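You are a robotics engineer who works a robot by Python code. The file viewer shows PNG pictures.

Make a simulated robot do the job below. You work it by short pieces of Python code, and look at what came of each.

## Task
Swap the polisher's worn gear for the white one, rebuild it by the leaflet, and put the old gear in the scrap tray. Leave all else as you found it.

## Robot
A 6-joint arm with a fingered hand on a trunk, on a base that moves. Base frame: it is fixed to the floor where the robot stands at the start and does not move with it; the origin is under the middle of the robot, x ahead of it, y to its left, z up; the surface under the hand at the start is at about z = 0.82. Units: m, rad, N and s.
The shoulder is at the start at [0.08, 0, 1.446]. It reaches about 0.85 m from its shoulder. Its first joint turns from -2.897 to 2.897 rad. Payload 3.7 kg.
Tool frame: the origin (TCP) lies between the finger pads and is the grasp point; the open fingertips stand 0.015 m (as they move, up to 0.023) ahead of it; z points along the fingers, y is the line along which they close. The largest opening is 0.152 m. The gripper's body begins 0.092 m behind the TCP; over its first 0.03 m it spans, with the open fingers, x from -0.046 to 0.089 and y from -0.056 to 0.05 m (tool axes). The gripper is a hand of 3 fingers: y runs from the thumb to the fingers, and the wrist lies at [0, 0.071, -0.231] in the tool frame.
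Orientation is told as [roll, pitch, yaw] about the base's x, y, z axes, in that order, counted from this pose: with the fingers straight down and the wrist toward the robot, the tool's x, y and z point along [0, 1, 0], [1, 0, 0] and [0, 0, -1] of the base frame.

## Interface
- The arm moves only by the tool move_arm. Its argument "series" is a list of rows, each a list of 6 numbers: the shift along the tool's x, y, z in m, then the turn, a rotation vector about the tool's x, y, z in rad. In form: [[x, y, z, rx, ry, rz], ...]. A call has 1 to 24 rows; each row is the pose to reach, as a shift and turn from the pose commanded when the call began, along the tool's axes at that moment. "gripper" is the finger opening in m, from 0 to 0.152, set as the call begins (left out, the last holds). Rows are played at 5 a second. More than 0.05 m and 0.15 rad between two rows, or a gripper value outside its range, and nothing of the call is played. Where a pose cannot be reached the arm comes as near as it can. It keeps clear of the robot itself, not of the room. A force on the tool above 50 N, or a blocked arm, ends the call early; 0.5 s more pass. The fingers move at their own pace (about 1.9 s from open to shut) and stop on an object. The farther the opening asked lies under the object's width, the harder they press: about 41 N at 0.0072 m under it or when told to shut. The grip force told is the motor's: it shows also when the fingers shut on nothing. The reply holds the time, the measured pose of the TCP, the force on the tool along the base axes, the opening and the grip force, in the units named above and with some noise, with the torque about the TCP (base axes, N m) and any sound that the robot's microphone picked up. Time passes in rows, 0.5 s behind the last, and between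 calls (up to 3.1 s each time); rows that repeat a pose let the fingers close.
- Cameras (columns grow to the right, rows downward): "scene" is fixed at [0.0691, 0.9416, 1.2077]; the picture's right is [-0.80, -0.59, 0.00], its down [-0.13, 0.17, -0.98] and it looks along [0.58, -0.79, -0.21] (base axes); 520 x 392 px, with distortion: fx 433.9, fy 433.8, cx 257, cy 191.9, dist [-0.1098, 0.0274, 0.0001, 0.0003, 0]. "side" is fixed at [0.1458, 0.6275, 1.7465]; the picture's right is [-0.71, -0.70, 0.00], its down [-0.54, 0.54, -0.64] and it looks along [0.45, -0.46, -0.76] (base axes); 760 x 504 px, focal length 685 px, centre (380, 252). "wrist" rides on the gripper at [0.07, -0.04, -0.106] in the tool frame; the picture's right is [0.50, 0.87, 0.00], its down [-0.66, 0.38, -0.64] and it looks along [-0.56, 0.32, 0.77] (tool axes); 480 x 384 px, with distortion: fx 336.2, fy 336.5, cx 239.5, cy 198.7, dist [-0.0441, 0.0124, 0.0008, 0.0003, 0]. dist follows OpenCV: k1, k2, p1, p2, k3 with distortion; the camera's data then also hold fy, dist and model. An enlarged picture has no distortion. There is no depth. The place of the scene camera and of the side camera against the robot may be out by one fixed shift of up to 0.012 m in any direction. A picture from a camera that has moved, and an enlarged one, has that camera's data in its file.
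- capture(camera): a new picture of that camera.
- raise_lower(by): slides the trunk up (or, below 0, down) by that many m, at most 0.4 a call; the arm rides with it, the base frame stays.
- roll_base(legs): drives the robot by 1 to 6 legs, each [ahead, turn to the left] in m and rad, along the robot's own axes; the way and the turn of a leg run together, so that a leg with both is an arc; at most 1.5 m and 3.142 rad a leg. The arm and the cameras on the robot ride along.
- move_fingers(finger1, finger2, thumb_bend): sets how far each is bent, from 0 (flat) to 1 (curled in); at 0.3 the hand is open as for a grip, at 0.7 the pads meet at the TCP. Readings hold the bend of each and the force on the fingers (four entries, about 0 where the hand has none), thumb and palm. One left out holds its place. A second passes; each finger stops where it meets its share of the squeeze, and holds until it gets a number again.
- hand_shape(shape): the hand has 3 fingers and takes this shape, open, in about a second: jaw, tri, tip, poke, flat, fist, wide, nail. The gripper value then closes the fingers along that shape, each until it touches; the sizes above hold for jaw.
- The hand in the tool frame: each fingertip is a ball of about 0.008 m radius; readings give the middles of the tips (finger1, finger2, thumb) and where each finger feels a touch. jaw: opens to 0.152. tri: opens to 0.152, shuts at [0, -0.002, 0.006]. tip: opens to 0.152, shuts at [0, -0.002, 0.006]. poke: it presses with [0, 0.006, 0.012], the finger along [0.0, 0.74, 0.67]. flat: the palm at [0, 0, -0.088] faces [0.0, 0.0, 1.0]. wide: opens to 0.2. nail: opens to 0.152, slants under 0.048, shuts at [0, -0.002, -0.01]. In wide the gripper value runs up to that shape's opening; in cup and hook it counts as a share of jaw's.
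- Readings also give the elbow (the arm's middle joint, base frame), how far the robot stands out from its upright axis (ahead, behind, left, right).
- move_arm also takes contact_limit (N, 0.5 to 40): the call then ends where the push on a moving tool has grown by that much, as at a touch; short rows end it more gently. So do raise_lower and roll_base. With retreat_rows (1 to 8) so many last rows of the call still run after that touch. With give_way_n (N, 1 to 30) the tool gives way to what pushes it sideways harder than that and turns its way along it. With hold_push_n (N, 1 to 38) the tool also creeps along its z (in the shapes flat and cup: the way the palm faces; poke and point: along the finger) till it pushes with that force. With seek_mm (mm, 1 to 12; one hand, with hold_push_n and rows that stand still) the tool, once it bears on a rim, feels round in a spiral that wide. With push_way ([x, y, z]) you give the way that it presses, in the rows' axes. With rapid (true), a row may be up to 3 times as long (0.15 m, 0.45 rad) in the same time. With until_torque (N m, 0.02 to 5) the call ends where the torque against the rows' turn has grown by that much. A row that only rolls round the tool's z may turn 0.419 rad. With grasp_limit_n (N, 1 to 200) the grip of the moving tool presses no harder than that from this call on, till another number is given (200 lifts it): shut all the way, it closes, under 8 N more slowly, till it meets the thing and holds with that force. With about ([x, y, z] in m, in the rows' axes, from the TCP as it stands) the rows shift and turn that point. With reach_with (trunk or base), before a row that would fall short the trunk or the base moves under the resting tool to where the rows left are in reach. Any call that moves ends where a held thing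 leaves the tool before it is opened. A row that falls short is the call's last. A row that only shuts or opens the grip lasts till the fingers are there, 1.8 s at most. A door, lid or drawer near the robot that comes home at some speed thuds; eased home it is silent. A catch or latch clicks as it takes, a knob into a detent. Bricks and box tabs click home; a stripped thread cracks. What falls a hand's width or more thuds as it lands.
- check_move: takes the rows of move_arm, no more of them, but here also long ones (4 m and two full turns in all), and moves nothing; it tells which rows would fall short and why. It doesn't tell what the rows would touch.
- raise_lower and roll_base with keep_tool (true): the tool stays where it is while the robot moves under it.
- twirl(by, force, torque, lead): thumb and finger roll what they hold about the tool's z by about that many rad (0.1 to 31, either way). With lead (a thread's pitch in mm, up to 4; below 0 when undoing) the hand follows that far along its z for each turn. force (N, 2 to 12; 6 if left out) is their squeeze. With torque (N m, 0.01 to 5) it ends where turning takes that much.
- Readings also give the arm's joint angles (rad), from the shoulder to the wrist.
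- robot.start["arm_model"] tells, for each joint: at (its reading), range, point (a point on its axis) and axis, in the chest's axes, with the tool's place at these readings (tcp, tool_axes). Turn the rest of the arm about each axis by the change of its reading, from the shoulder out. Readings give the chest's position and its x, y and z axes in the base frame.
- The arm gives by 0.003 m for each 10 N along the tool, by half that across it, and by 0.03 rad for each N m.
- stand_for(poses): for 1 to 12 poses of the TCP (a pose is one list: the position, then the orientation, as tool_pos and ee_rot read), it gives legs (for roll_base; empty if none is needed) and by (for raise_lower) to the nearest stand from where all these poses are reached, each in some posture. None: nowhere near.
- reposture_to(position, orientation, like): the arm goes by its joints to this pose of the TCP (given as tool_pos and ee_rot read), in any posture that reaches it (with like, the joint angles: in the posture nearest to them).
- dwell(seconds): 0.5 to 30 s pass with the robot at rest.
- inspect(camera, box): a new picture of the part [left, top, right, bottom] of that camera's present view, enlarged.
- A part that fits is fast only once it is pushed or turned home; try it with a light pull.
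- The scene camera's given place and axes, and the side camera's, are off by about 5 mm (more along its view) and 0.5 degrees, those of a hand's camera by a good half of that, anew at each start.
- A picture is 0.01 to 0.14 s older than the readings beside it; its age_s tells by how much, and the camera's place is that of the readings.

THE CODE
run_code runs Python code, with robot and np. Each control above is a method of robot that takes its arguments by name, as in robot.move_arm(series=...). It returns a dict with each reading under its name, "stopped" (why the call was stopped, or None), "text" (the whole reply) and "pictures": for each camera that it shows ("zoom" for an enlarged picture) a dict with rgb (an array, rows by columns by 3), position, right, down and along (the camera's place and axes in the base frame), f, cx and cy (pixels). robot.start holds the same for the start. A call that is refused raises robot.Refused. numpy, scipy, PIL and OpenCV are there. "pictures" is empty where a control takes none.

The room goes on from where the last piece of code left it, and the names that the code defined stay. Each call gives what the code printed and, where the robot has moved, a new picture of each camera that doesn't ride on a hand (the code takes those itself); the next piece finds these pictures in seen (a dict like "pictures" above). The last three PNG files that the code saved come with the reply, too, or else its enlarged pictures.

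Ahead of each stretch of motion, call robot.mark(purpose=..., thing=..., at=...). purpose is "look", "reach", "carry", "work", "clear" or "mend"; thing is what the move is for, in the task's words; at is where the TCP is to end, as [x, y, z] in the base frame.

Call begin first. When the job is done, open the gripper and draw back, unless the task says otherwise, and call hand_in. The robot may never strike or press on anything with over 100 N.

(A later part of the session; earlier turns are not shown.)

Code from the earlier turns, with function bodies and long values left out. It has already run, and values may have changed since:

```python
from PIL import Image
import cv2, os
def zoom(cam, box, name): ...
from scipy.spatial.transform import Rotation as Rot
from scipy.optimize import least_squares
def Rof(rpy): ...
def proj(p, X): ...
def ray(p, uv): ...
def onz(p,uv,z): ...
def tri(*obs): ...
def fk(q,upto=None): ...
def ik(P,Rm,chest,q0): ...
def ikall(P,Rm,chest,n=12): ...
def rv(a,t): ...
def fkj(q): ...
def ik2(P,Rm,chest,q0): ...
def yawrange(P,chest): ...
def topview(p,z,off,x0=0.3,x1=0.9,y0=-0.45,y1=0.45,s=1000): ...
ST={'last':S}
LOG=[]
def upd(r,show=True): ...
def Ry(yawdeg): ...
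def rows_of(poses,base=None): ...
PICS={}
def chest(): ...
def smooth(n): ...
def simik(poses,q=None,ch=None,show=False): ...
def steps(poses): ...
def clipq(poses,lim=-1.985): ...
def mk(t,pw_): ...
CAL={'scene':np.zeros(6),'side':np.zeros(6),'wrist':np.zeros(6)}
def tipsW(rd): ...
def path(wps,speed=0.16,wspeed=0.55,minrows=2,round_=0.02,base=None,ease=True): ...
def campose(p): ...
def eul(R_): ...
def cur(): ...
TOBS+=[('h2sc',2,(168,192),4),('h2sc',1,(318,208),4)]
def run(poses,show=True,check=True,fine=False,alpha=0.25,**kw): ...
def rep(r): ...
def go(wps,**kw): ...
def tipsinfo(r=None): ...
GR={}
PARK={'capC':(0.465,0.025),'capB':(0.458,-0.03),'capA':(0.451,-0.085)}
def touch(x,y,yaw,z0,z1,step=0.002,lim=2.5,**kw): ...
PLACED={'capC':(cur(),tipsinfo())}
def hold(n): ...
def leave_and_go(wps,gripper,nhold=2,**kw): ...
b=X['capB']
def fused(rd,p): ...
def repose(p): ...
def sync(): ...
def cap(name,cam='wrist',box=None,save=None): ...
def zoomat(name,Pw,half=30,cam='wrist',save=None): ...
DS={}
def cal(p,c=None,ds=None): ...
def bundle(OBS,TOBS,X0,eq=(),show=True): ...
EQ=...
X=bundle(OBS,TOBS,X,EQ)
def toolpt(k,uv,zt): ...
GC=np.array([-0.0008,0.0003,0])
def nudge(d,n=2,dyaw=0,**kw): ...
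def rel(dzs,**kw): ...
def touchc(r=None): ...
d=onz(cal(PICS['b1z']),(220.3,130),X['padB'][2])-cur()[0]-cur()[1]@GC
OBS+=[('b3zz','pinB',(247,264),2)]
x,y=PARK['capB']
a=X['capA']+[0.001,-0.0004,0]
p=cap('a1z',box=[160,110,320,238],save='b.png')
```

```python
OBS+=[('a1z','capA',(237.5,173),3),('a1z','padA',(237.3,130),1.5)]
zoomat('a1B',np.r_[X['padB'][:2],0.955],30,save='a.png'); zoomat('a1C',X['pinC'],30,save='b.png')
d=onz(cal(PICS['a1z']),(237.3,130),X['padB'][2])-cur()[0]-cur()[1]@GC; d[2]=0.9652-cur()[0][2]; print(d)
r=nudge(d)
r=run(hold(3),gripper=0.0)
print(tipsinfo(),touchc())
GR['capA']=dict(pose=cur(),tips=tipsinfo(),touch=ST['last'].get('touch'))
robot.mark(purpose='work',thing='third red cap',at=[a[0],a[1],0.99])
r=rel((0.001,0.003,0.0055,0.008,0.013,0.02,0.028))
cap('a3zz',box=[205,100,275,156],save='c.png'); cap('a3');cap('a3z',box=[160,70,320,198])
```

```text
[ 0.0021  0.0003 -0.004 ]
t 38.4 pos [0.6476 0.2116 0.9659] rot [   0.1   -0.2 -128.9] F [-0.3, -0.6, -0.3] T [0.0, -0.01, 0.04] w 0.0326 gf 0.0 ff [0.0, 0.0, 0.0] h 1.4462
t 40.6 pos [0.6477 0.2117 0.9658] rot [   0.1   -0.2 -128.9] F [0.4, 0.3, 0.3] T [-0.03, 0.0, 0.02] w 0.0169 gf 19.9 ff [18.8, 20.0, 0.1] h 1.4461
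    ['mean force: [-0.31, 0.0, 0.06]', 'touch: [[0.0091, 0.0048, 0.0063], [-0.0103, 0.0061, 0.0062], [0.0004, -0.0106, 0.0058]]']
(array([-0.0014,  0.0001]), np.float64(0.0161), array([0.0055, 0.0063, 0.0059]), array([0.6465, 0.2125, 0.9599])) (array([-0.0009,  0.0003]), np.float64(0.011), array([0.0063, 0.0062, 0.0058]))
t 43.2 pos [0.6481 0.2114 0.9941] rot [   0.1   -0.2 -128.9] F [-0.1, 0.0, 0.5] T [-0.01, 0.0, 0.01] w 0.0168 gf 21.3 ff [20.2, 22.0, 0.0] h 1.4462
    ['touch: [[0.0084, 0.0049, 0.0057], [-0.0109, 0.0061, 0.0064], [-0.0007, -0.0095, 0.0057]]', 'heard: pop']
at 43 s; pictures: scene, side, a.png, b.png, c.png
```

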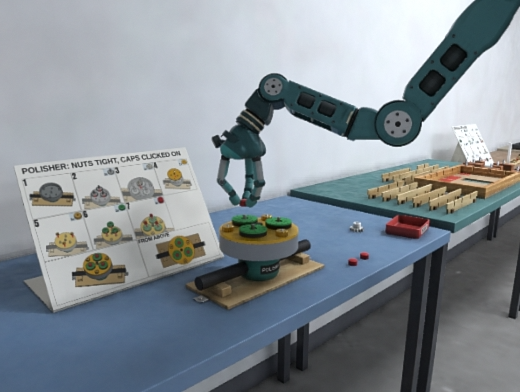

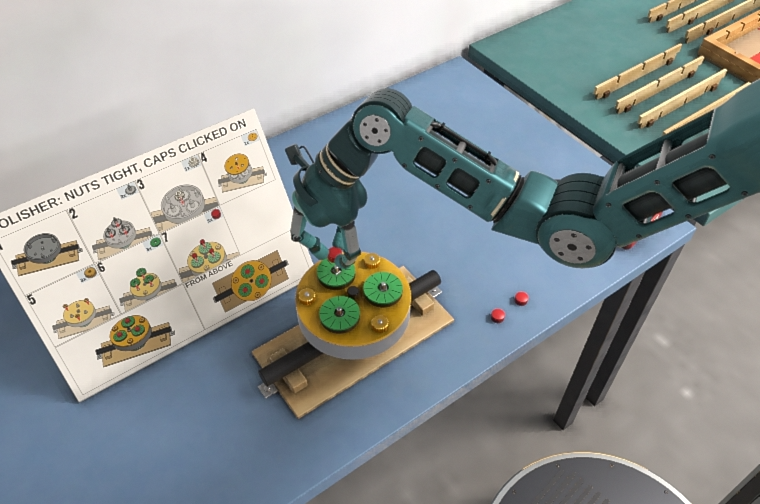

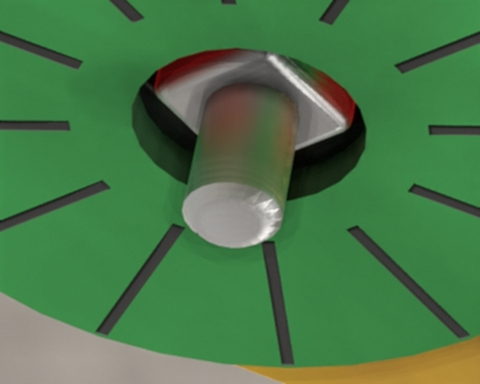

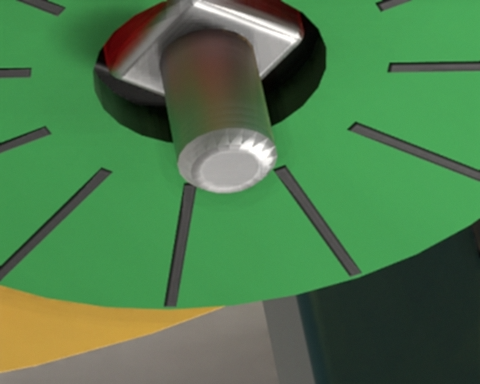

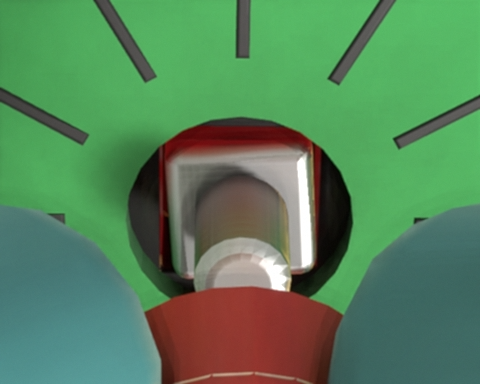

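```python
OBS+=[('a1B','pinB',(231,220),2),('a1C','pinC',(225,169),2),('a3zz','pinA',(242,283),3)]
EQ+=[lambda X:np.r_[X['capA'][:2]-X['padA'][:2],X['pinA'][:2]-X['padA'][:2],X['pinB'][:2]-X['padB'][:2],X['padA'][2]-X['padC'][2],X['pinA'][2]-X['pinC'][2],X['pinB'][2]-X['pinC'][2]]/0.0002]
X=bundle(OBS,TOBS,X,EQ)
def circ(c,r,z,n=90):
    t=np.linspace(0,2*np.pi,n); return np.c_[c[0]+r*np.cos(t),c[1]+r*np.sin(t),np.full(n,z)]
def overlay(k,curves,save,scale=2,pts=(),crop=None):
    p=cal(PICS[k]); im=cv2.resize(np.ascontiguousarray(p['rgb']),None,fx=scale,fy=scale,interpolation=cv2.INTER_CUBIC)
    cols=[(255,0,255),(0,255,255),(255,255,255),(255,0,0),(0,0,255),(255,128,0)]
    for i,cv_ in enumerate(curves):
        uv=((proj(p,cv_)+0.5)*scale-0.5); cv2.polylines(im,[np.round(uv*16).astype(np.int32)],False,cols[i%6],1,cv2.LINE_AA,4)
    for q in pts:
        uv=(proj(p,q)+0.5)*scale-0.5; cv2.drawMarker(im,(int(uv[0]),int(uv[1])),(255,0,0),cv2.MARKER_CROSS,8,1)
    if crop: im=im[crop[1]*scale:crop[3]*scale,crop[0]*scale:crop[2]*scale]
    Image.fromarray(im).save(save)
cap('sc_p','scene',box=[215,200,305,268])
K=X['knob']
overlay('sc_p',[circ(X['padB'],0.028,0.9503),circ(X['padB'],0.028,0.938),circ(X['n3'],0.012,0.946),circ(X['n3'],0.012,0.9365),circ(K,0.083,0.9365),circ(K,0.083,0.9325)],'a.png')
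```

```text
scene [-0.0032 -0.0065  0.0055 -0.0006  0.0004  0.001 ] [0.0027 0.0028 0.0039 0.003  0.0028 0.0034]
side [-0.0028 -0.0013  0.0031  0.007   0.0065 -0.0052] [0.0037 0.004  0.0036 0.0038 0.0035 0.0032]
wrist [-0.0011  0.0007 -0.0009  0.0003  0.0015 -0.0002] [0.0006 0.0006 0.0006 0.003  0.003  0.0025]
capA [0.6457 0.2118 0.9615] [0.0006 0.0005 0.0004]
capB [0.5863 0.2604 0.9614] [0.0006 0.0006 0.0004]
capC [0.5736 0.1846 0.9615] [0.0005 0.0005 0.0004]
gtop [ 0.5683 -0.2306  0.8457] [0.0007 0.0017 0.0015]
knob [0.6019 0.2189 0.9472] [0.0005 0.0005 0.0005]
n1 [0.6441 0.2711 0.9492] [0.0006 0.0006 0.0004]
n2 [0.6253 0.156  0.9492] [0.0005 0.0005 0.0004]
n3 [0.5353 0.23   0.9492] [0.0006 0.0005 0.0004]
padA [0.6457 0.2118 0.9502] [0.0006 0.0005 0.0003]
padB [0.5861 0.2605 0.9503] [0.0006 0.0005 0.0004]
padC [0.5734 0.1847 0.9502] [0.0005 0.0005 0.0003]
pinA [0.6457 0.2118 0.9589] [0.0006 0.0005 0.0004]
pinB [0.5861 0.2604 0.9589] [0.0006 0.0005 0.0004]
pinC [0.5734 0.1848 0.9589] [0.0005 0.0005 0.0004]
big res [('h1z2', 'capB', array([-0.3,  2.2])), ('zd', 'padC', array([ 0.2, -1.8])), ('h1sc', 1, array([-1. , -1.6]))]
{0.0: [-0.1, 0.0, 0.3], 1.8: [0.2, 0.2, -0.2], 7.2: [-0.0, 0.7, 0.3], 8.5: [-0.2, 0.4, -0.6], 14.8: [0.1, 0.0, -0.1], 23.9: [0.3, -0.4, -0.1], 28.1: [-0.1, -0.7, 0.0], 37.7: [-0.2, -0.2, 0.9], 43.2: [0.0, -0.0, -0.0]}
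at 43 s; pictures: a.png
```

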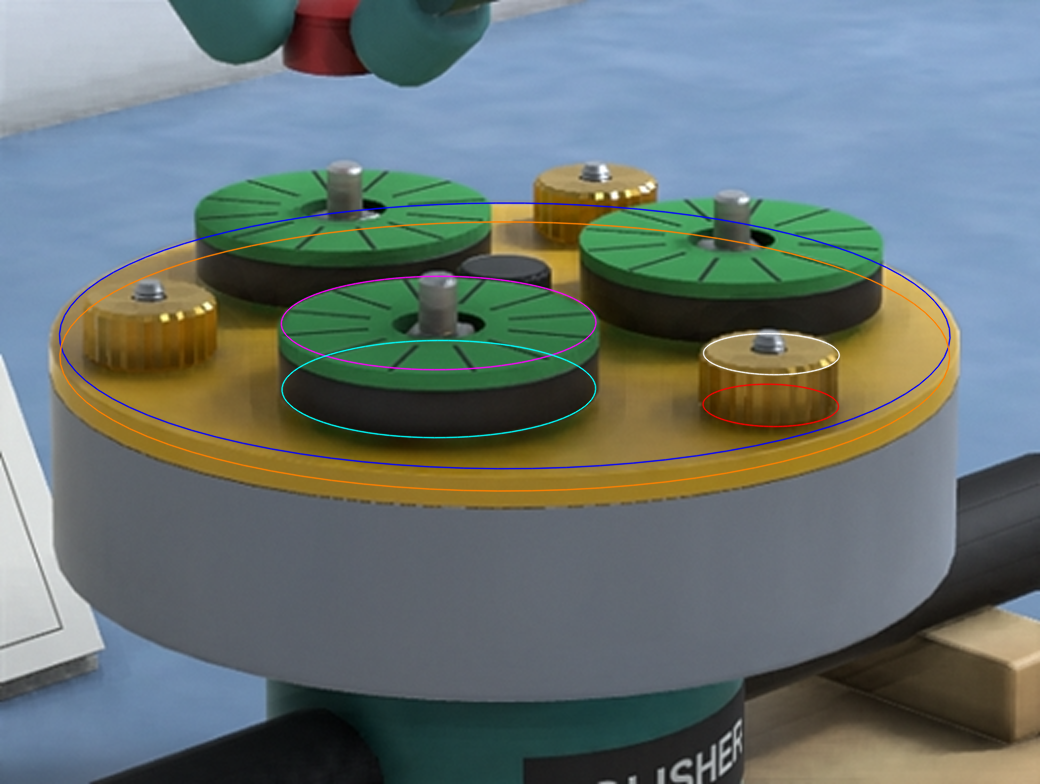

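```python
x,y=PARK['capA']
robot.mark(purpose='carry',thing='third red cap',at=[x,y,0.835])
r=go([((0.51,0.03,1.0),-129),((x,y,0.91),-135),((x,y,0.840),-129)],round_=0.05,speed=0.18)
r=touch(x,y,-129,0.838,0.829,step=0.0015)
PLACED['capA']=(cur(),tipsinfo())
c=X['padC']; PY=-69.3
tC=np.r_[c[:2],0]-Ry(PY)@GC
robot.mark(purpose='reach',thing='first green pad',at=[tC[0],tC[1],0.952])
r=leave_and_go([((x,y,0.90),-129),((0.53,0.06,0.985),-105),((tC[0],tC[1],0.99),PY),((tC[0],tC[1],0.972),PY)],0.063,round_=[0.04,0.05,0.015],speed=0.17)
print(tipsinfo())
cap('p1',save='a.png'); p=cap('p1z',box=[160,70,320,198],save='b.png'); cap('p1sc','scene',box=[245,190,315,243],save='c.png')
print(proj(cal(p),X['pinC']),proj(cal(p),X['padC']))
```

```text
t 46.9 pos [ 0.4497 -0.0851  0.8383] rot [  -0.1    0.1 -129.3] F [0.1, 0.0, 0.9] T [-0.01, 0.0, 0.01] w 0.0164 gf 21.0 ff [19.3, 20.5, 0.0] h 1.4462
    ['touch: [[0.0087, 0.0052, 0.006], [-0.0113, 0.0059, 0.0059], [-0.0002, -0.0111, 0.0066]]']
t 48.3 pos [ 0.4515 -0.0851  0.8365] rot [  -0.1   -0.  -128.8] F [-1.2, 0.3, 1.5] T [0.02, 0.02, 0.02] w 0.0165 gf 26.0 ff [22.9, 24.8, 0.0] h 1.4461
    ['touch: [[0.0099, 0.0044, 0.006], [-0.0114, 0.0059, 0.0064], [0.0009, -0.0097, 0.0054]]', "stopped in row 5: the force on the tool changed by as much as was asked; the commanded pose now lies on the row's line, as far along as the tool got"]
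t 53.8 pos [0.5734 0.1851 0.973 ] rot [  0.1  -0.4 -69.4] F [0.3, -0.7, 0.8] T [-0.01, -0.02, 0.0] w 0.063 gf 0.1 ff [0.0, 0.0, 0.0] h 1.4462
(array([-0.0005,  0.0012]), np.float64(0.0397), array([0.0056, 0.0064, 0.0063]), array([0.5734, 0.1838, 0.9669]))
[242.6619 275.8869] [242.8956 244.0194]
at 54 s; pictures: scene, side, a.png, b.png, c.png
```

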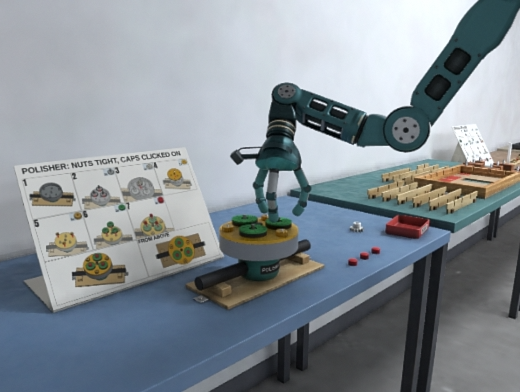

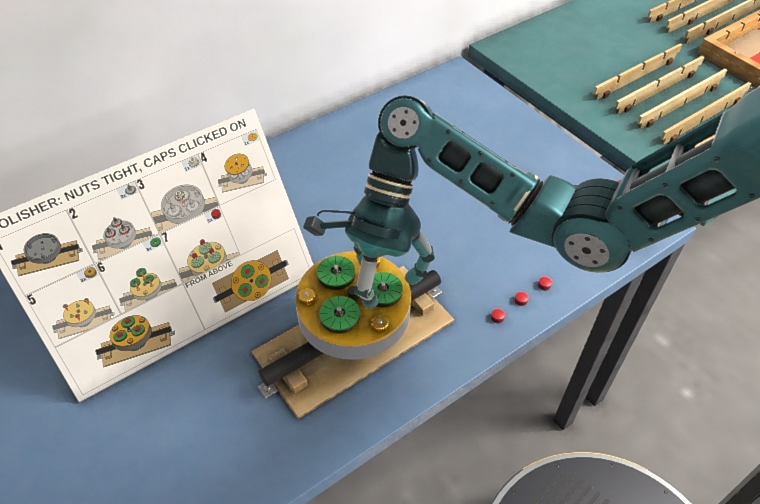

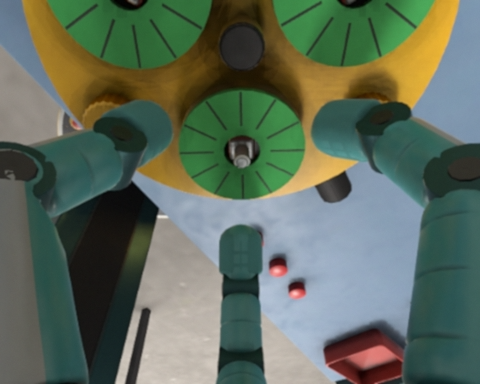

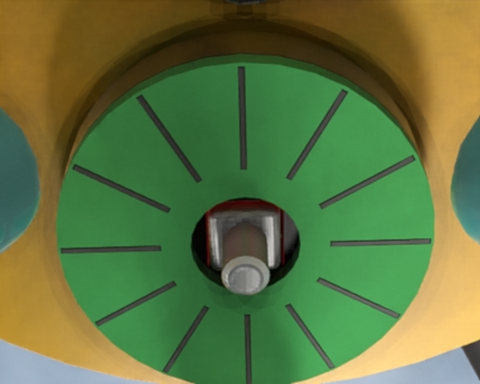

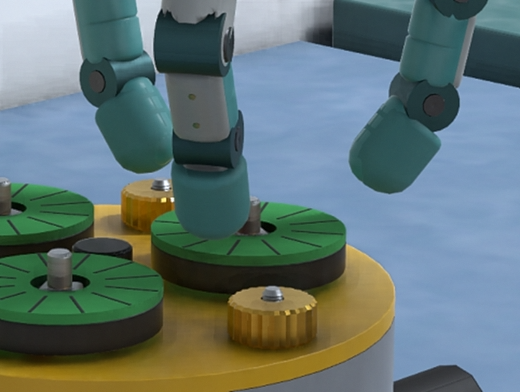

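```python
OBS+=[('p1z','pinC',(245,275.5),1.5),('p1z','padC',(245.3,245.2),1),('p1','knob',(241,47.5),0.7)]
d=onz(cal(PICS['p1z']),(245.3,245.2),0.9503)-cur()[0]-cur()[1]@GC; d[2]=0.9522-cur()[0][2]; print(d)
Pa,Ra=cur()
poses=[(Pa+np.r_[d[:2]*min(1,2*s),d[2]*s],Ra) for s in np.linspace(0,1,6)[1:]]
r=run(poses,fine=True,contact_limit=5)
if not r['stopped']:
    r=run(hold(3),gripper=0.0,grasp_limit_n=15)
    print(tipsinfo(),touchc())
    GR['padC']=dict(pose=cur(),tips=tipsinfo(),touch=ST['last'].get('touch'))
    cap('p2',save='a.png'); cap('p2z',box=[140,90,340,250],save='b.png')
```

```text
[ 0.0008 -0.0002 -0.0208]
t 55.2 pos [0.5745 0.1847 0.9507] rot [  0.   -0.4 -69.5] F [-0.5, 0.2, 0.9] T [0.04, -0.01, -0.02] w 0.063 gf 0.1 ff [0.0, 0.0, 0.1] h 1.4462
t 56.5 pos [0.5745 0.1848 0.9509] rot [  0.1  -0.4 -69.5] F [-0.6, -0.3, -0.7] T [0.0, 0.0, 0.01] w 0.0544 gf 14.8 ff [11.2, 12.9, 0.1] h 1.4462
    ['mean force: [-0.05, -0.02, 0.02]', 'touch: [[0.0253, 0.0142, 0.0066], [-0.0245, 0.0163, 0.0058], [-0.0004, -0.0288, 0.0058]]']
(array([-0.0014, -0.0006]), np.float64(0.034), array([0.005 , 0.0059, 0.0053]), array([0.573 , 0.1848, 0.9455])) (array([-0.0002,  0.0003]), np.float64(0.0291), array([0.0066, 0.0058, 0.0058]))
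at 57 s; pictures: scene, side, a.png, b.png
```

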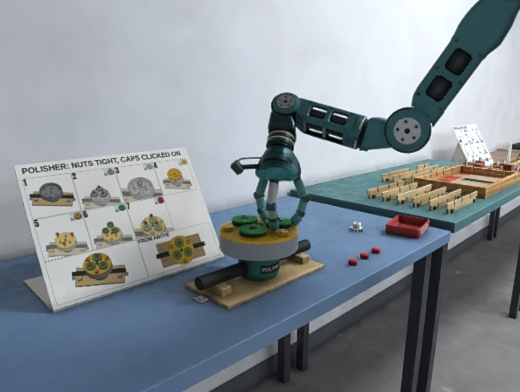

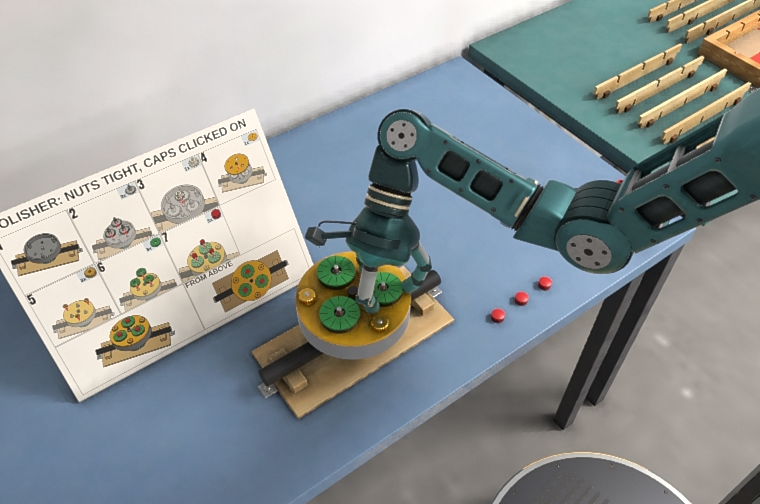

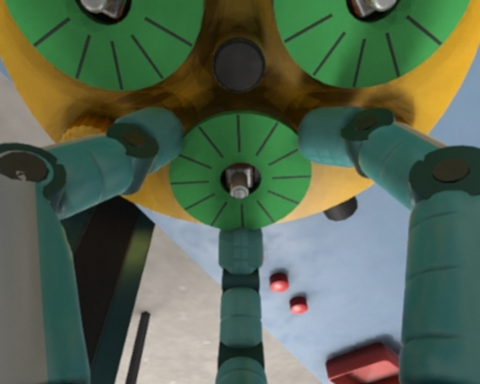

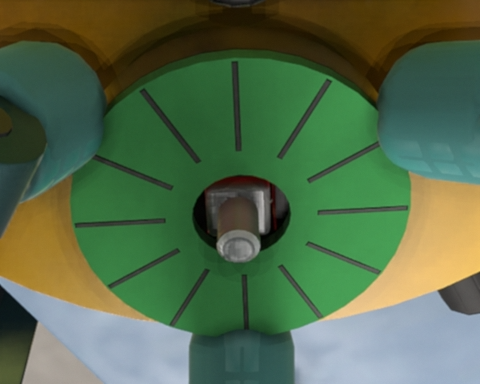

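```python
PARK.update(padC=(0.537,-0.008),padB=(0.53,-0.093),padA=(0.50,-0.172))
x,y=PARK['padC']
robot.mark(purpose='carry',thing='first green pad',at=[x,y,0.834])
r=rel((0.002,0.006,0.011,0.017,0.025,0.033),contact_limit=8)
print(tipsinfo(),touchc())
cap('p3',save='a.png'); cap('p3sc','scene',box=[245,190,315,243],save='b.png'); cap('p3z',box=[140,90,340,250],save='c.png')
```

```text
t 58.5 pos [0.5754 0.1846 0.9842] rot [  0.1  -0.3 -69.4] F [0.5, -0.1, -0.7] T [0.0, 0.0, 0.0] w 0.0538 gf 15.0 ff [11.1, 13.0, 0.0] h 1.4462
    ['touch: [[0.0241, 0.0139, 0.0078], [-0.0253, 0.0151, 0.0056], [0.0, -0.0291, 0.0055]]']
(array([-0.0014, -0.0006]), np.float64(0.034), array([0.005 , 0.0059, 0.0053]), array([0.5739, 0.1846, 0.9788])) (array([-0.001 , -0.0003]), np.float64(0.0288), array([0.0078, 0.0056, 0.0055]))
at 59 s; pictures: scene, side, a.png, b.png, c.png
```

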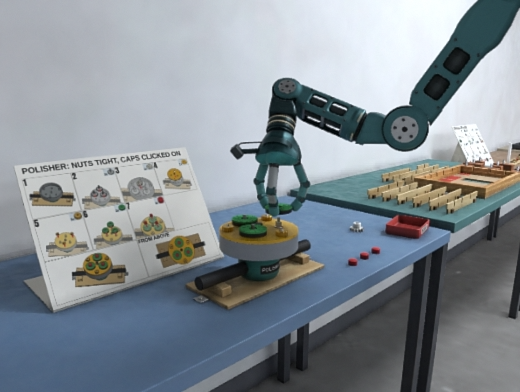

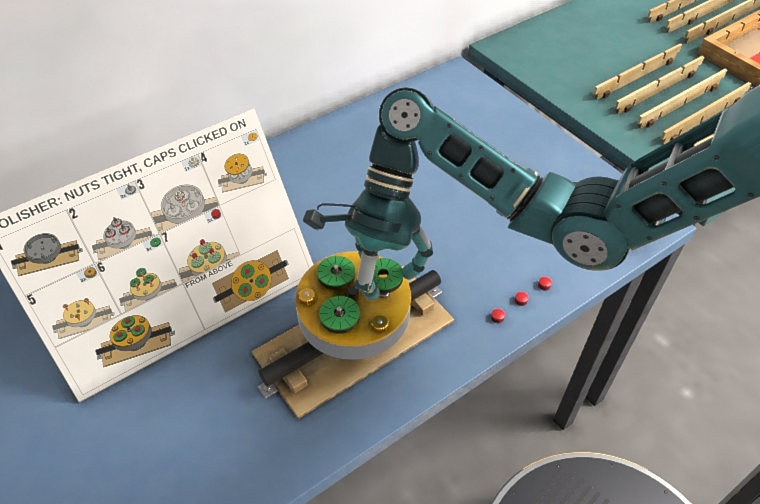

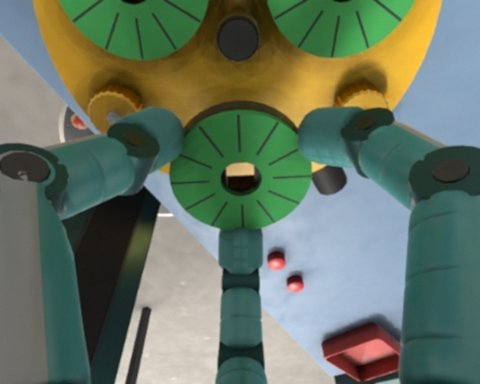

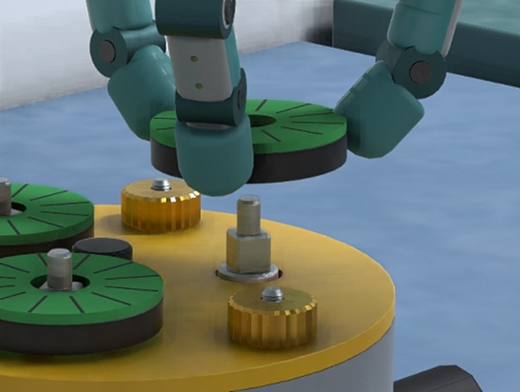

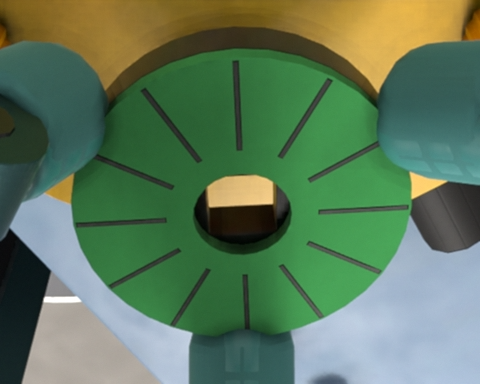

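```python
def park_pad(name,via):
    x,y=PARK[name]
    r=go([(via,-100),((x,y,0.92),-120),((x,y,0.840),-120)],round_=0.04,speed=0.16)
    r=touch(x,y,-120,0.838,0.828,step=0.0015)
    PLACED[name]=(cur(),tipsinfo()); cap(name+'_placed',box=[140,90,340,250])
def reach_pad(name,frm,label):
    x,y=PARK[frm]; c=X[name]; t=np.r_[c[:2],0]-Ry(PY)@GC
    robot.mark(purpose='reach',thing=label,at=[t[0],t[1],0.952])
    r=leave_and_go([((x,y,0.90),-120),((0.56,0.06,0.99),-100),((t[0],t[1],0.995),PY),((t[0],t[1],0.974),PY)],0.063,round_=[0.04,0.05,0.015],speed=0.17)
    cap(name+'_1',save='a.png'); p=cap(name+'_1z',box=[160,70,320,198],save='b.png')
    print(proj(cal(p),X['pin'+name[-1]]),proj(cal(p),X[name]))
park_pad('padC',(0.55,0.03,0.985))
reach_pad('padB','padC','second green pad')
```

```text
t 61.6 pos [ 0.5371 -0.0068  0.8394] rot [   0.     0.2 -120.1] F [0.4, 1.1, 1.2] T [-0.02, -0.05, -0.02] w 0.0362 gf 14.9 ff [0.0, 0.1, 0.0] h 1.4462
    ['touch: [-, -, [-0.0003, -0.0129, 0.0077]]']
t 62.7 pos [ 0.5378 -0.0064  0.8452] rot [   0.3    0.2 -120. ] F [-0.1, 1.1, 12.1] T [-0.04, 0.05, 0.0] w 0.0177 gf 0.0 ff [5.7, 5.9, 0.1] h 1.4458
    ['touch: [[0.0057, 0.0047, 0.0132], [-0.0058, 0.004, 0.0131], -]', "stopped in row 2: the force on the tool changed by as much as was asked; the commanded pose now lies on the row's line, as far along as the tool got"]
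t 68.4 pos [0.5871 0.2609 0.9727] rot [ -0.3   0.2 -69.4] F [0.4, -1.1, 0.2] T [0.01, -0.01, 0.0] w 0.0635 gf 0.1 ff [0.0, 0.1, 0.1] h 1.4467
[239.8863 281.5257] [240.018  249.3922]
at 68 s; pictures: scene, side, a.png, b.png
```

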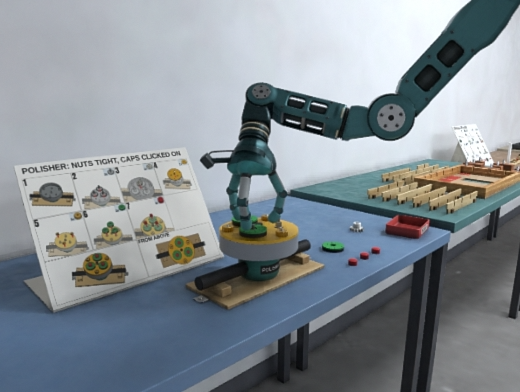

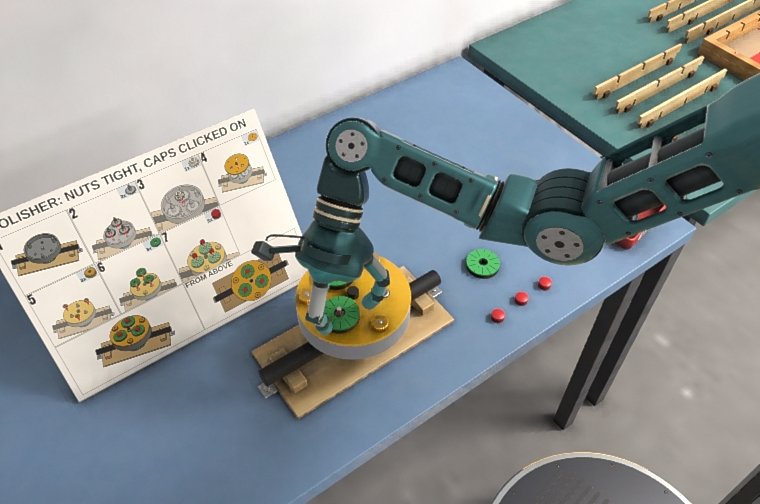

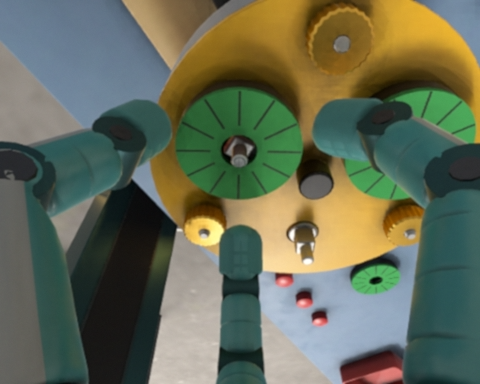

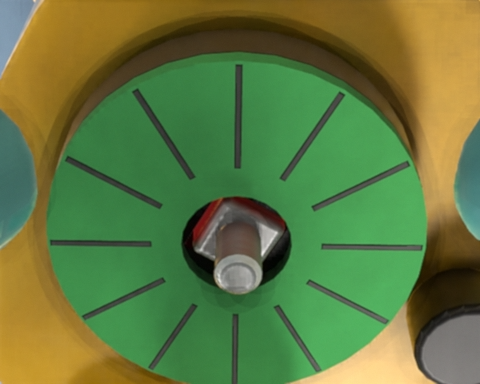

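```python
Image.fromarray(PICS['padC_placed']['rgb']).save('a.png')
zoomat('padC_sd',(0.535,-0.01,0.83),60,'side',save='b.png')
zoomat('padC_w',(0.535,-0.01,0.83),40,'wrist',save='c.png')
for L in LOG[-4:-1]: print(L['text'],'\n')
print(proj(cal(PICS['padC_sd']),np.array([0.537,-0.008,0.832])),proj(cal(PICS['padC_w']),np.array([0.537,-0.008,0.832])))
```

```text
clock: 58.5
tool_pos: [0.5751, 0.1838, 0.9838]
ee_rot: [0.001, -0.005, -1.212]
contact_force: [0.5, -0.1, -0.7]
wrist_torque: [0.0, 0.0, 0.0]
grip_width: 0.0538
gripper_force: 15.0
shape: jaw
bend: [0.57, 0.56, 0.56]
finger forces: [11.1, 13.0, 0.0, 0.1, 14.0, 0.0]
fingertips: [[0.0283, 0.016, 0.005], [-0.0303, 0.0173, 0.0059], [0.0003, -0.0345, 0.0053]]
touch: [[0.0241, 0.0139, 0.0078], [-0.0253, 0.0151, 0.0056], [0.0, -0.0291, 0.0055]]
joint angles: [-0.278, 0.445, 0.0, 1.496, 0.738, -1.901, 1.752]
elbow: [0.3535, 0.0508, 1.1514]
joints allow a turn about the tool's z of: [1.222, -0.175]
trunk travel left (down, up): [-0.807, 0.033]
robot x, y, heading: [0.0984, -0.0009, 0.001]
stands out: [0.554, 0.268, 0.304, 0.304]
chest position: [0.1003, -0.0003, 1.4462]
chest axes: [[1.0, 0.0, -0.0001], [0.0, 1.0, -0.0001], [0.0001, 0.0001, 1.0]] 

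clock: 61.6
tool_pos: [0.5379, -0.0063, 0.8395]
ee_rot: [0.001, 0.005, -2.096]
contact_force: [0.4, 1.1, 1.2]
wrist_torque: [-0.02, -0.05, -0.02]
grip_width: 0.0362
gripper_force: 14.9
shape: jaw
bend: [0.71, 0.72, 0.62]
finger forces: [0.0, 0.1, 0.0, 0.0, 1.4, 0.1]
fingertips: [[0.0096, 0.0062, -0.0018], [-0.009, 0.0049, -0.0019], [-0.0002, -0.0161, 0.0]]
touch: [-, -, [-0.0003, -0.0129, 0.0077]]
joint angles: [0.211, 0.096, 0.0, 1.456, 0.679, -1.354, 1.801]
elbow: [0.2458, -0.0144, 1.1111]
joints allow a turn about the tool's z of: [0.873, -1.396]
trunk travel left (down, up): [-0.807, 0.033]
robot x, y, heading: [0.0984, -0.0009, 0.001]
stands out: [0.547, 0.268, 0.304, 0.304]
chest position: [0.1, -0.0003, 1.4462]
chest axes: [[1.0, 0.0, 0.0001], [0.0, 1.0, -0.0001], [-0.0001, 0.0001, 1.0]] 

clock: 62.7
tool_pos: [0.5384, -0.0054, 0.8458]
ee_rot: [0.006, 0.005, -2.095]
contact_force: [-0.1, 1.1, 12.1]
wrist_torque: [-0.04, 0.05, 0.0]
grip_width: 0.0177
gripper_force: 0.0
shape: jaw
bend: [0.7, 0.7, 0.64]
finger forces: [5.7, 5.9, 0.1, 0.0, 0.0, 0.0]
fingertips: [[0.0085, 0.0049, 0.0035], [-0.0085, 0.0046, 0.0042], [-0.0001, -0.0199, 0.0056]]
touch: [[0.0057, 0.0047, 0.0132], [-0.0058, 0.004, 0.0131], -]
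joint angles: [0.209, 0.094, 0.0, 1.475, 0.677, -1.367, 1.812]
elbow: [0.2458, -0.0144, 1.1111]
joints allow a turn about the tool's z of: [0.873, -1.396]
trunk travel left (down, up): [-0.807, 0.033]
robot x, y, heading: [0.0984, -0.0009, 0.001]
stands out: [0.547, 0.268, 0.304, 0.304]
chest position: [0.0989, 0.0011, 1.4458]
chest axes: [[1.0, 0.0, 0.0012], [0.0, 1.0, -0.0001], [-0.0012, 0.0001, 1.0]]
stopped in row 2: the force on the tool changed by as much as was asked; the commanded pose now lies on the row's line, as far along as the tool got 

[368.7613 247.9007] [244.0147 188.2256]
at 68 s; pictures: a.png, b.png, c.png
```

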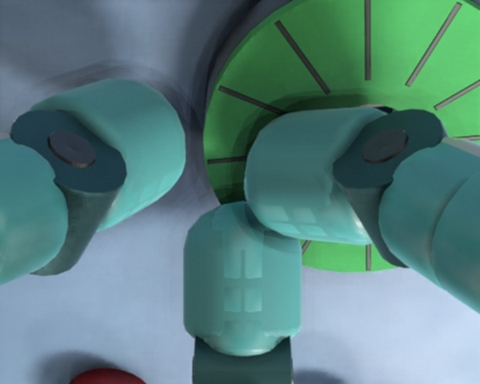

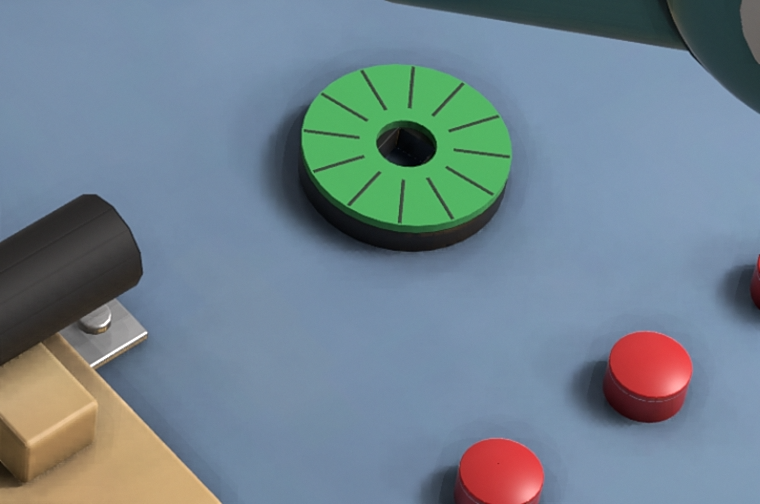

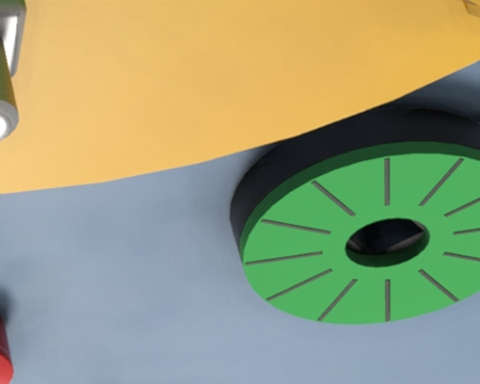

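```python
print('pad',onz(cal(PICS['padC_sd']),(406.5,143.5),0.832),onz(cal(PICS['padC_w']),(387.5,243),0.832),onz(cal(PICS['padC_placed']),(368,140),0.832))
zoomat('hd_sc',(0.58,0.06,0.85),40,'scene',save='a.png')
zoomat('hd_sd',(0.58,0.06,0.85),60,'side',save='b.png')
Image.fromarray(PICS['h2']['rgb']).resize((960,768)).save('c.png')
```

```text
pad [ 0.5531 -0.0438  0.832 ] [ 0.5515 -0.0429  0.832 ] [ 0.5451 -0.0283  0.832 ]
at 68 s; pictures: a.png, b.png, c.png
```

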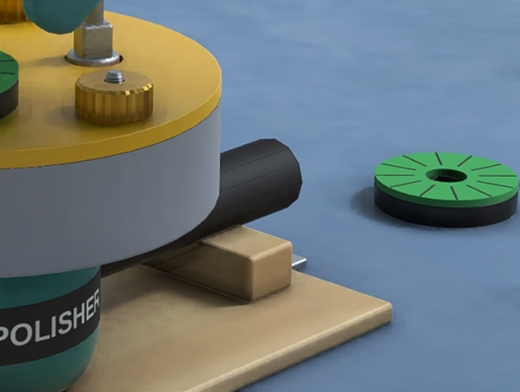

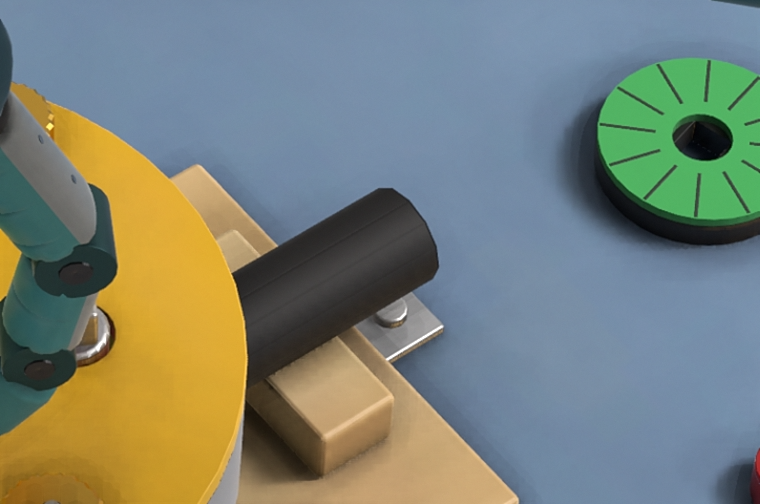

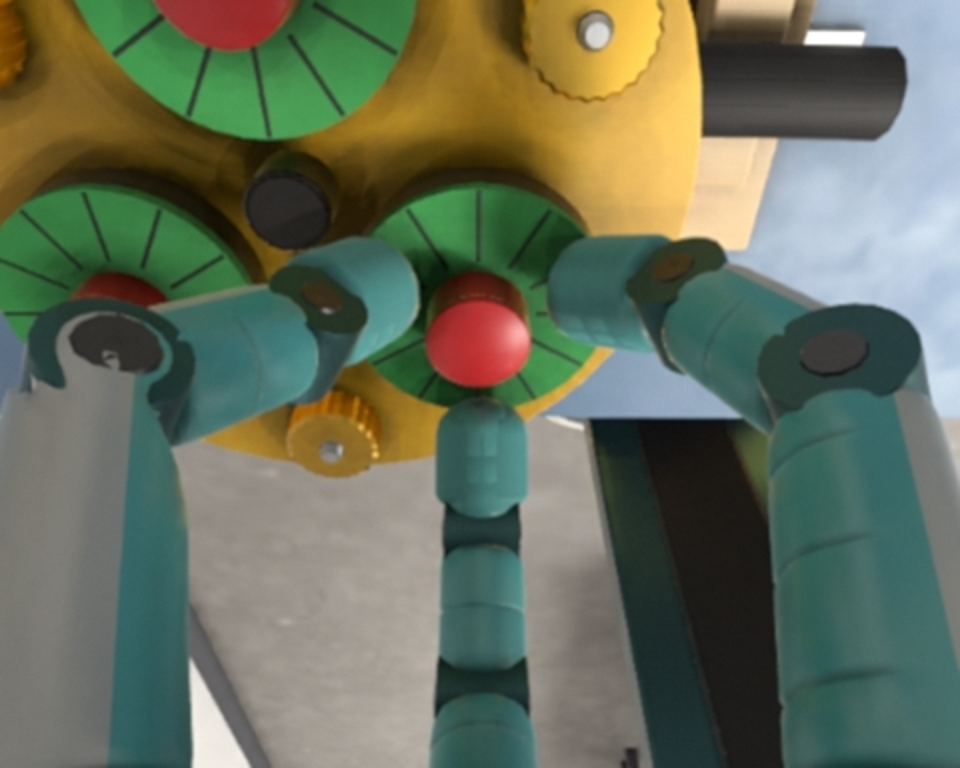

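```python
H,res=tri((cal(PICS['hd_sd']),(411,238)),(cal(PICS['hd_sc']),(281,173)),(cal(PICS['h2']),(441,46))); print(H,res)
ps=path([((0.55,0.03,0.985),-100),((0.537,-0.008,0.92),-120),((0.537,-0.008,0.840),-120)],round_=0.04,speed=0.16,base=(np.array([0.5754,0.1846,0.9842]),Ry(-69.4)))
for P,R in ps: print(P,round(eul(R)[2]),P+R@np.array([0,-0.034,0.005]),P+R@np.array([0,-0.05,-0.017]),P+R@np.array([0,-0.062,-0.05]))
```

```text
[0.5744 0.0554 0.8574] [0.0006 0.0013 0.0011]
[0.5731 0.1709 0.9843] -72 [0.5627 0.2032 0.9793] [0.5578 0.2185 1.0013] [0.5541 0.2299 1.0343]
[0.5701 0.1521 0.9844] -76 [0.5617 0.1851 0.9794] [0.5578 0.2006 1.0014] [0.5549 0.2122 1.0344]
[0.5662 0.1288 0.9845] -80 [0.5606 0.1624 0.9795] [0.5579 0.1781 1.0015] [0.5559 0.19   1.0345]
[0.5618 0.1017 0.9846] -86 [0.5593 0.1356 0.9796] [0.5581 0.1516 1.0016] [0.5572 0.1635 1.0346]
[0.5568 0.0716 0.9848] -92 [0.5579 0.1056 0.9798] [0.5584 0.1216 1.0018] [0.5587 0.1336 1.0348]
[0.5518 0.0436 0.9807] -98 [0.5566 0.0772 0.9757] [0.5589 0.0931 0.9977] [0.5606 0.105  1.0307]
[0.5471 0.0231 0.968 ] -105 [0.5557 0.056  0.963 ] [0.5597 0.0715 0.985 ] [0.5628 0.0831 1.018 ]
[0.5429 0.0091 0.9491] -111 [0.555  0.0409 0.9441] [0.5608 0.0558 0.9661] [0.5651 0.067  0.9991]
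[ 0.5391 -0.0017  0.9233] -117 [0.5544 0.0286 0.9183] [0.5616 0.0429 0.9403] [0.567  0.0537 0.9733]
[ 0.5373 -0.0071  0.8965] -120 [0.5541 0.0225 0.8915] [0.562  0.0364 0.9135] [0.5679 0.0468 0.9465]
[ 0.537  -0.008   0.8729] -120 [0.554  0.0214 0.8679] [0.562  0.0353 0.8899] [0.568  0.0457 0.9229]
[ 0.537  -0.008   0.8539] -120 [0.554  0.0214 0.8489] [0.562  0.0353 0.8709] [0.568  0.0457 0.9039]
[ 0.537 -0.008  0.84 ] -120 [0.554  0.0214 0.835 ] [0.562  0.0353 0.857 ] [0.568  0.0457 0.89  ]
at 68 s; pictures: none, as the robot has not moved
```

```python
PARK.update(padC=(0.5522,-0.0433),padB=(0.525,-0.127),padA=(0.45,-0.172))
OBS+=[('padB_1z','pinB',(238,274),1.5),('padB_1z','padB',(237,245),1),('padB_1','n1',(342,44.5),0.6),('padB_1','n3',(204,234),0.6),('padB_1','n2',(410.5,235),0.7),('padB_1','knob',(315,186.5),0.7)]
def grip_pad(name,uv,zt=0.9512,force=8):
    d=onz(cal(PICS[name+'_1z']),uv,0.9503)-cur()[0]-cur()[1]@GC; d[2]=zt+0.0008-cur()[0][2]; print(d)
    Pa,Ra=cur()
    poses=[(Pa+np.r_[d[:2]*min(1,2*s),d[2]*s],Ra) for s in np.linspace(0,1,6)[1:]]
    r=run(poses,fine=True,contact_limit=5)
    assert not r['stopped']
    r=run(hold(3),gripper=0.0,grasp_limit_n=force)
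    print(tipsinfo(),touchc())
    GR[name]=dict(pose=cur(),tips=tipsinfo(),touch=ST['last'].get('touch'))
    cap(name+'_2z',box=[140,90,340,250],save='a.png')
grip_pad('padB',(237,245))
x,y=PARK['padB']
robot.mark(purpose='carry',thing='second green pad',at=[x,y,0.834])
r=rel((0.002,0.006,0.011,0.017,0.025,0.033,0.04),contact_limit=8)
print(tipsinfo(),touchc())
cap('padB_3z',box=[140,90,340,250],save='b.png'); zoomat('padB_3sc',cur()[0],30,'scene',save='c.png')
```

```text
[-0.0002  0.001  -0.0207]
t 69.8 pos [0.5863 0.261  0.952 ] rot [ -0.4   0.3 -69.4] F [0.5, -0.4, 0.4] T [0.01, -0.01, -0.02] w 0.0635 gf 0.1 ff [0.0, 0.0, 0.0] h 1.4467
t 71.0 pos [0.5863 0.2611 0.9521] rot [ -0.4   0.3 -69.4] F [-0.1, 0.0, 0.2] T [-0.01, -0.02, 0.0] w 0.054 gf 8.0 ff [6.0, 7.0, 0.1] h 1.4467
    ['mean force: [-0.29, 0.2, 0.04]', 'touch: [[0.0256, 0.0147, 0.0079], [-0.0263, 0.0131, 0.007], [-0.0006, -0.0291, 0.0067]]']
(array([-0.0008,  0.0009]), np.float64(0.0352), array([0.006 , 0.0058, 0.0063]), array([0.5858, 0.26  , 0.946 ])) (array([0.0001, 0.0002]), np.float64(0.0293), array([0.0079, 0.007 , 0.0067]))
t 73.2 pos [0.5867 0.2611 0.9916] rot [ -0.3   0.3 -69.5] F [0.0, 0.4, -0.5] T [0.02, -0.04, 0.03] w 0.0538 gf 8.0 ff [6.1, 7.2, 0.1] h 1.4467
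    ['touch: [[0.0252, 0.0154, 0.007], [-0.026, 0.0133, 0.0061], [0.0005, -0.0284, 0.0049]]']
(array([-0.0008,  0.0007]), np.float64(0.0353), array([0.006 , 0.0058, 0.0058]), array([0.5861, 0.2602, 0.9857])) (array([0.0002, 0.0007]), np.float64(0.0291), array([0.007 , 0.0061, 0.0049]))
at 73 s; pictures: scene, side, a.png, b.png, c.png
```

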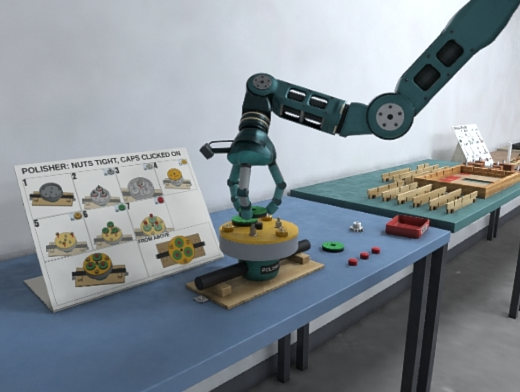

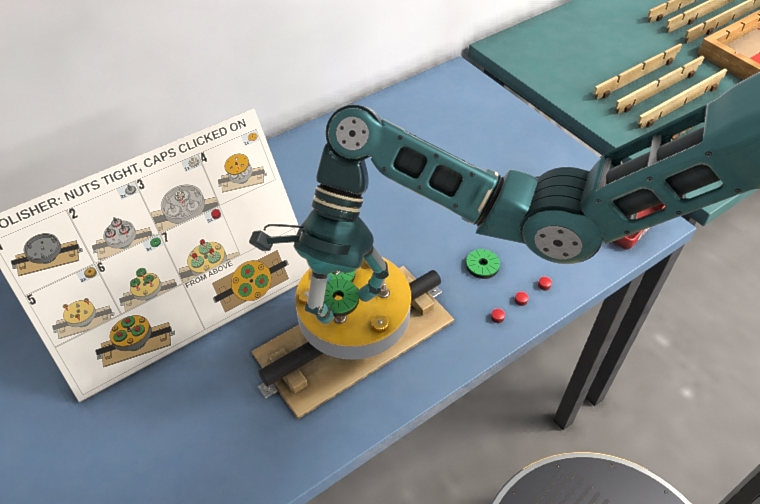

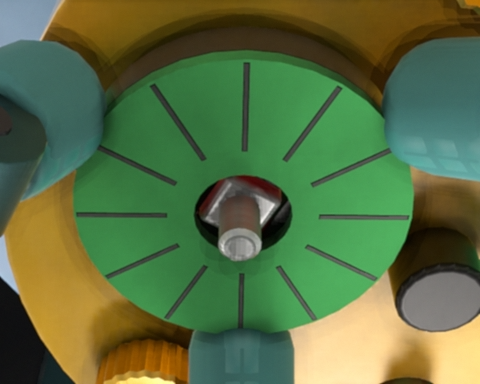

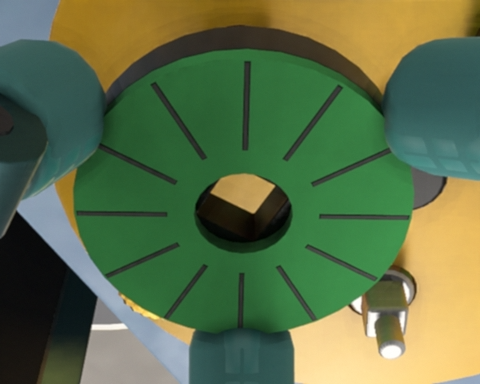

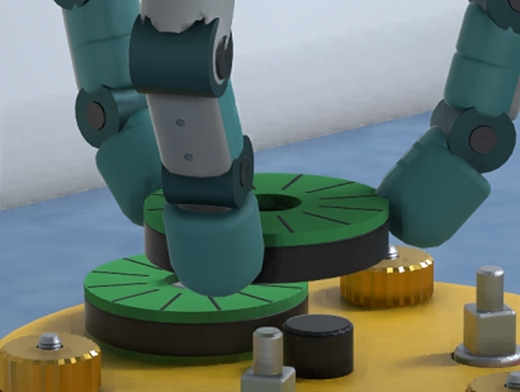

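```python
r=go([((0.55,0.0,0.992),-108),((x,y,0.90),-120),((x,y,0.841),-120)],round_=[0.06,0.04],speed=0.15)
print(tipsinfo(),touchc() if '-' not in ST['last']['touch'] else ST['last']['touch'])
cap('padB_4z',box=[140,90,340,250],save='b.png')
```

```text
t 77.6 pos [ 0.525  -0.1282  0.8401] rot [  -0.4   -0.3 -119.8] F [-0.2, 0.4, -0.6] T [-0.04, 0.0, 0.0] w 0.0536 gf 7.8 ff [6.5, 6.7, 0.0] h 1.4467
    ['touch: [[0.0252, 0.015, 0.0068], [-0.0263, 0.0142, 0.0064], [-0.0003, -0.0287, 0.0062]]']
(array([-0.0008,  0.0007]), np.float64(0.0353), array([0.006 , 0.0058, 0.0058]), array([ 0.5239, -0.1284,  0.8342])) (array([-0.0003,  0.0006]), np.float64(0.0293), array([0.0068, 0.0064, 0.0062]))
at 78 s; pictures: scene, side, b.png
```

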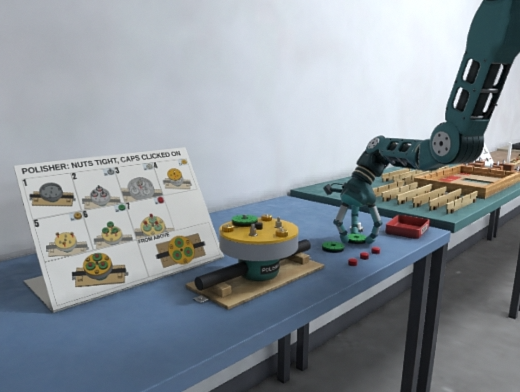

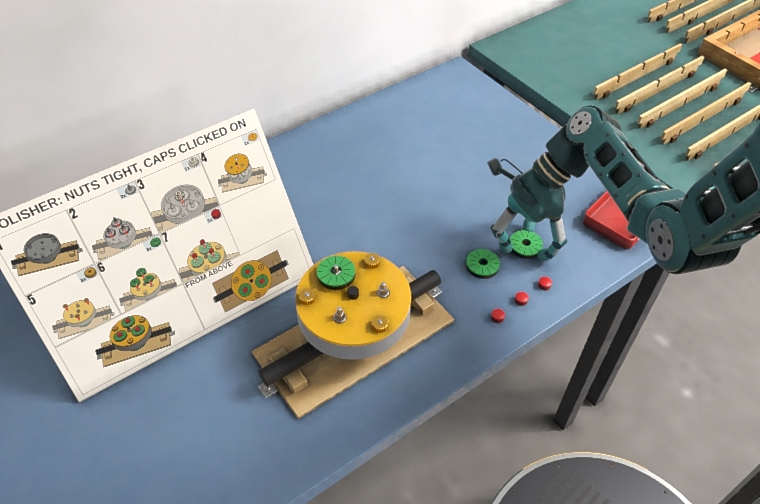

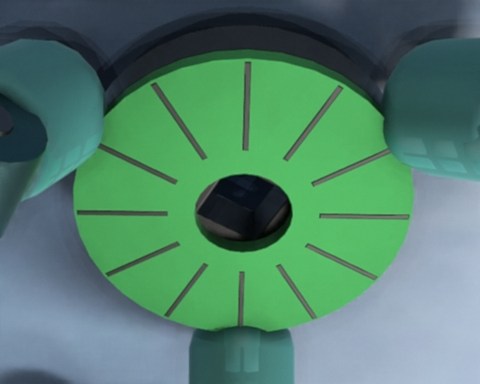

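```python
r=touch(x,y,-120,0.8385,0.828,step=0.0015)
PLACED['padB']=(cur(),tipsinfo()); cap('padB_placed',box=[140,90,340,250])
c=X['padA']; t=np.r_[c[:2],0]-Ry(PY)@GC
robot.mark(purpose='reach',thing='third green pad',at=[t[0],t[1],0.952])
r=leave_and_go([((x,y,0.89),-120),((0.60,0.02,0.99),-105),((t[0],t[1],0.995),PY),((t[0],t[1],0.974),PY)],0.063,round_=[0.03,0.05,0.015],speed=0.17)
cap('padA_1',save='a.png'); p=cap('padA_1z',box=[160,70,320,198],save='b.png')
print(proj(cal(p),X['pinA']),proj(cal(p),X['padA']))
```

```text
t 79.0 pos [ 0.5246 -0.1271  0.8358] rot [  -0.1   -0.1 -120.1] F [-0.3, 0.2, 0.4] T [-0.02, 0.0, 0.02] w 0.0533 gf 7.4 ff [6.6, 7.3, 0.1] h 1.4466
    ['touch: [[0.0256, 0.015, 0.0069], [-0.0257, 0.0142, 0.0065], [-0.0005, -0.0287, 0.0061]]', "stopped in row 5: the force on the tool changed by as much as was asked; the commanded pose now lies on the row's line, as far along as the tool got"]
t 84.1 pos [0.6465 0.2118 0.9745] rot [  0.1  -0.2 -69.1] F [0.0, 0.0, -0.5] T [0.0, -0.01, 0.0] w 0.0622 gf 0.0 ff [0.0, 0.1, 0.0] h 1.4467
[237.6898 272.1689] [237.4611 240.386 ]
at 84 s; pictures: scene, side, a.png, b.png
```

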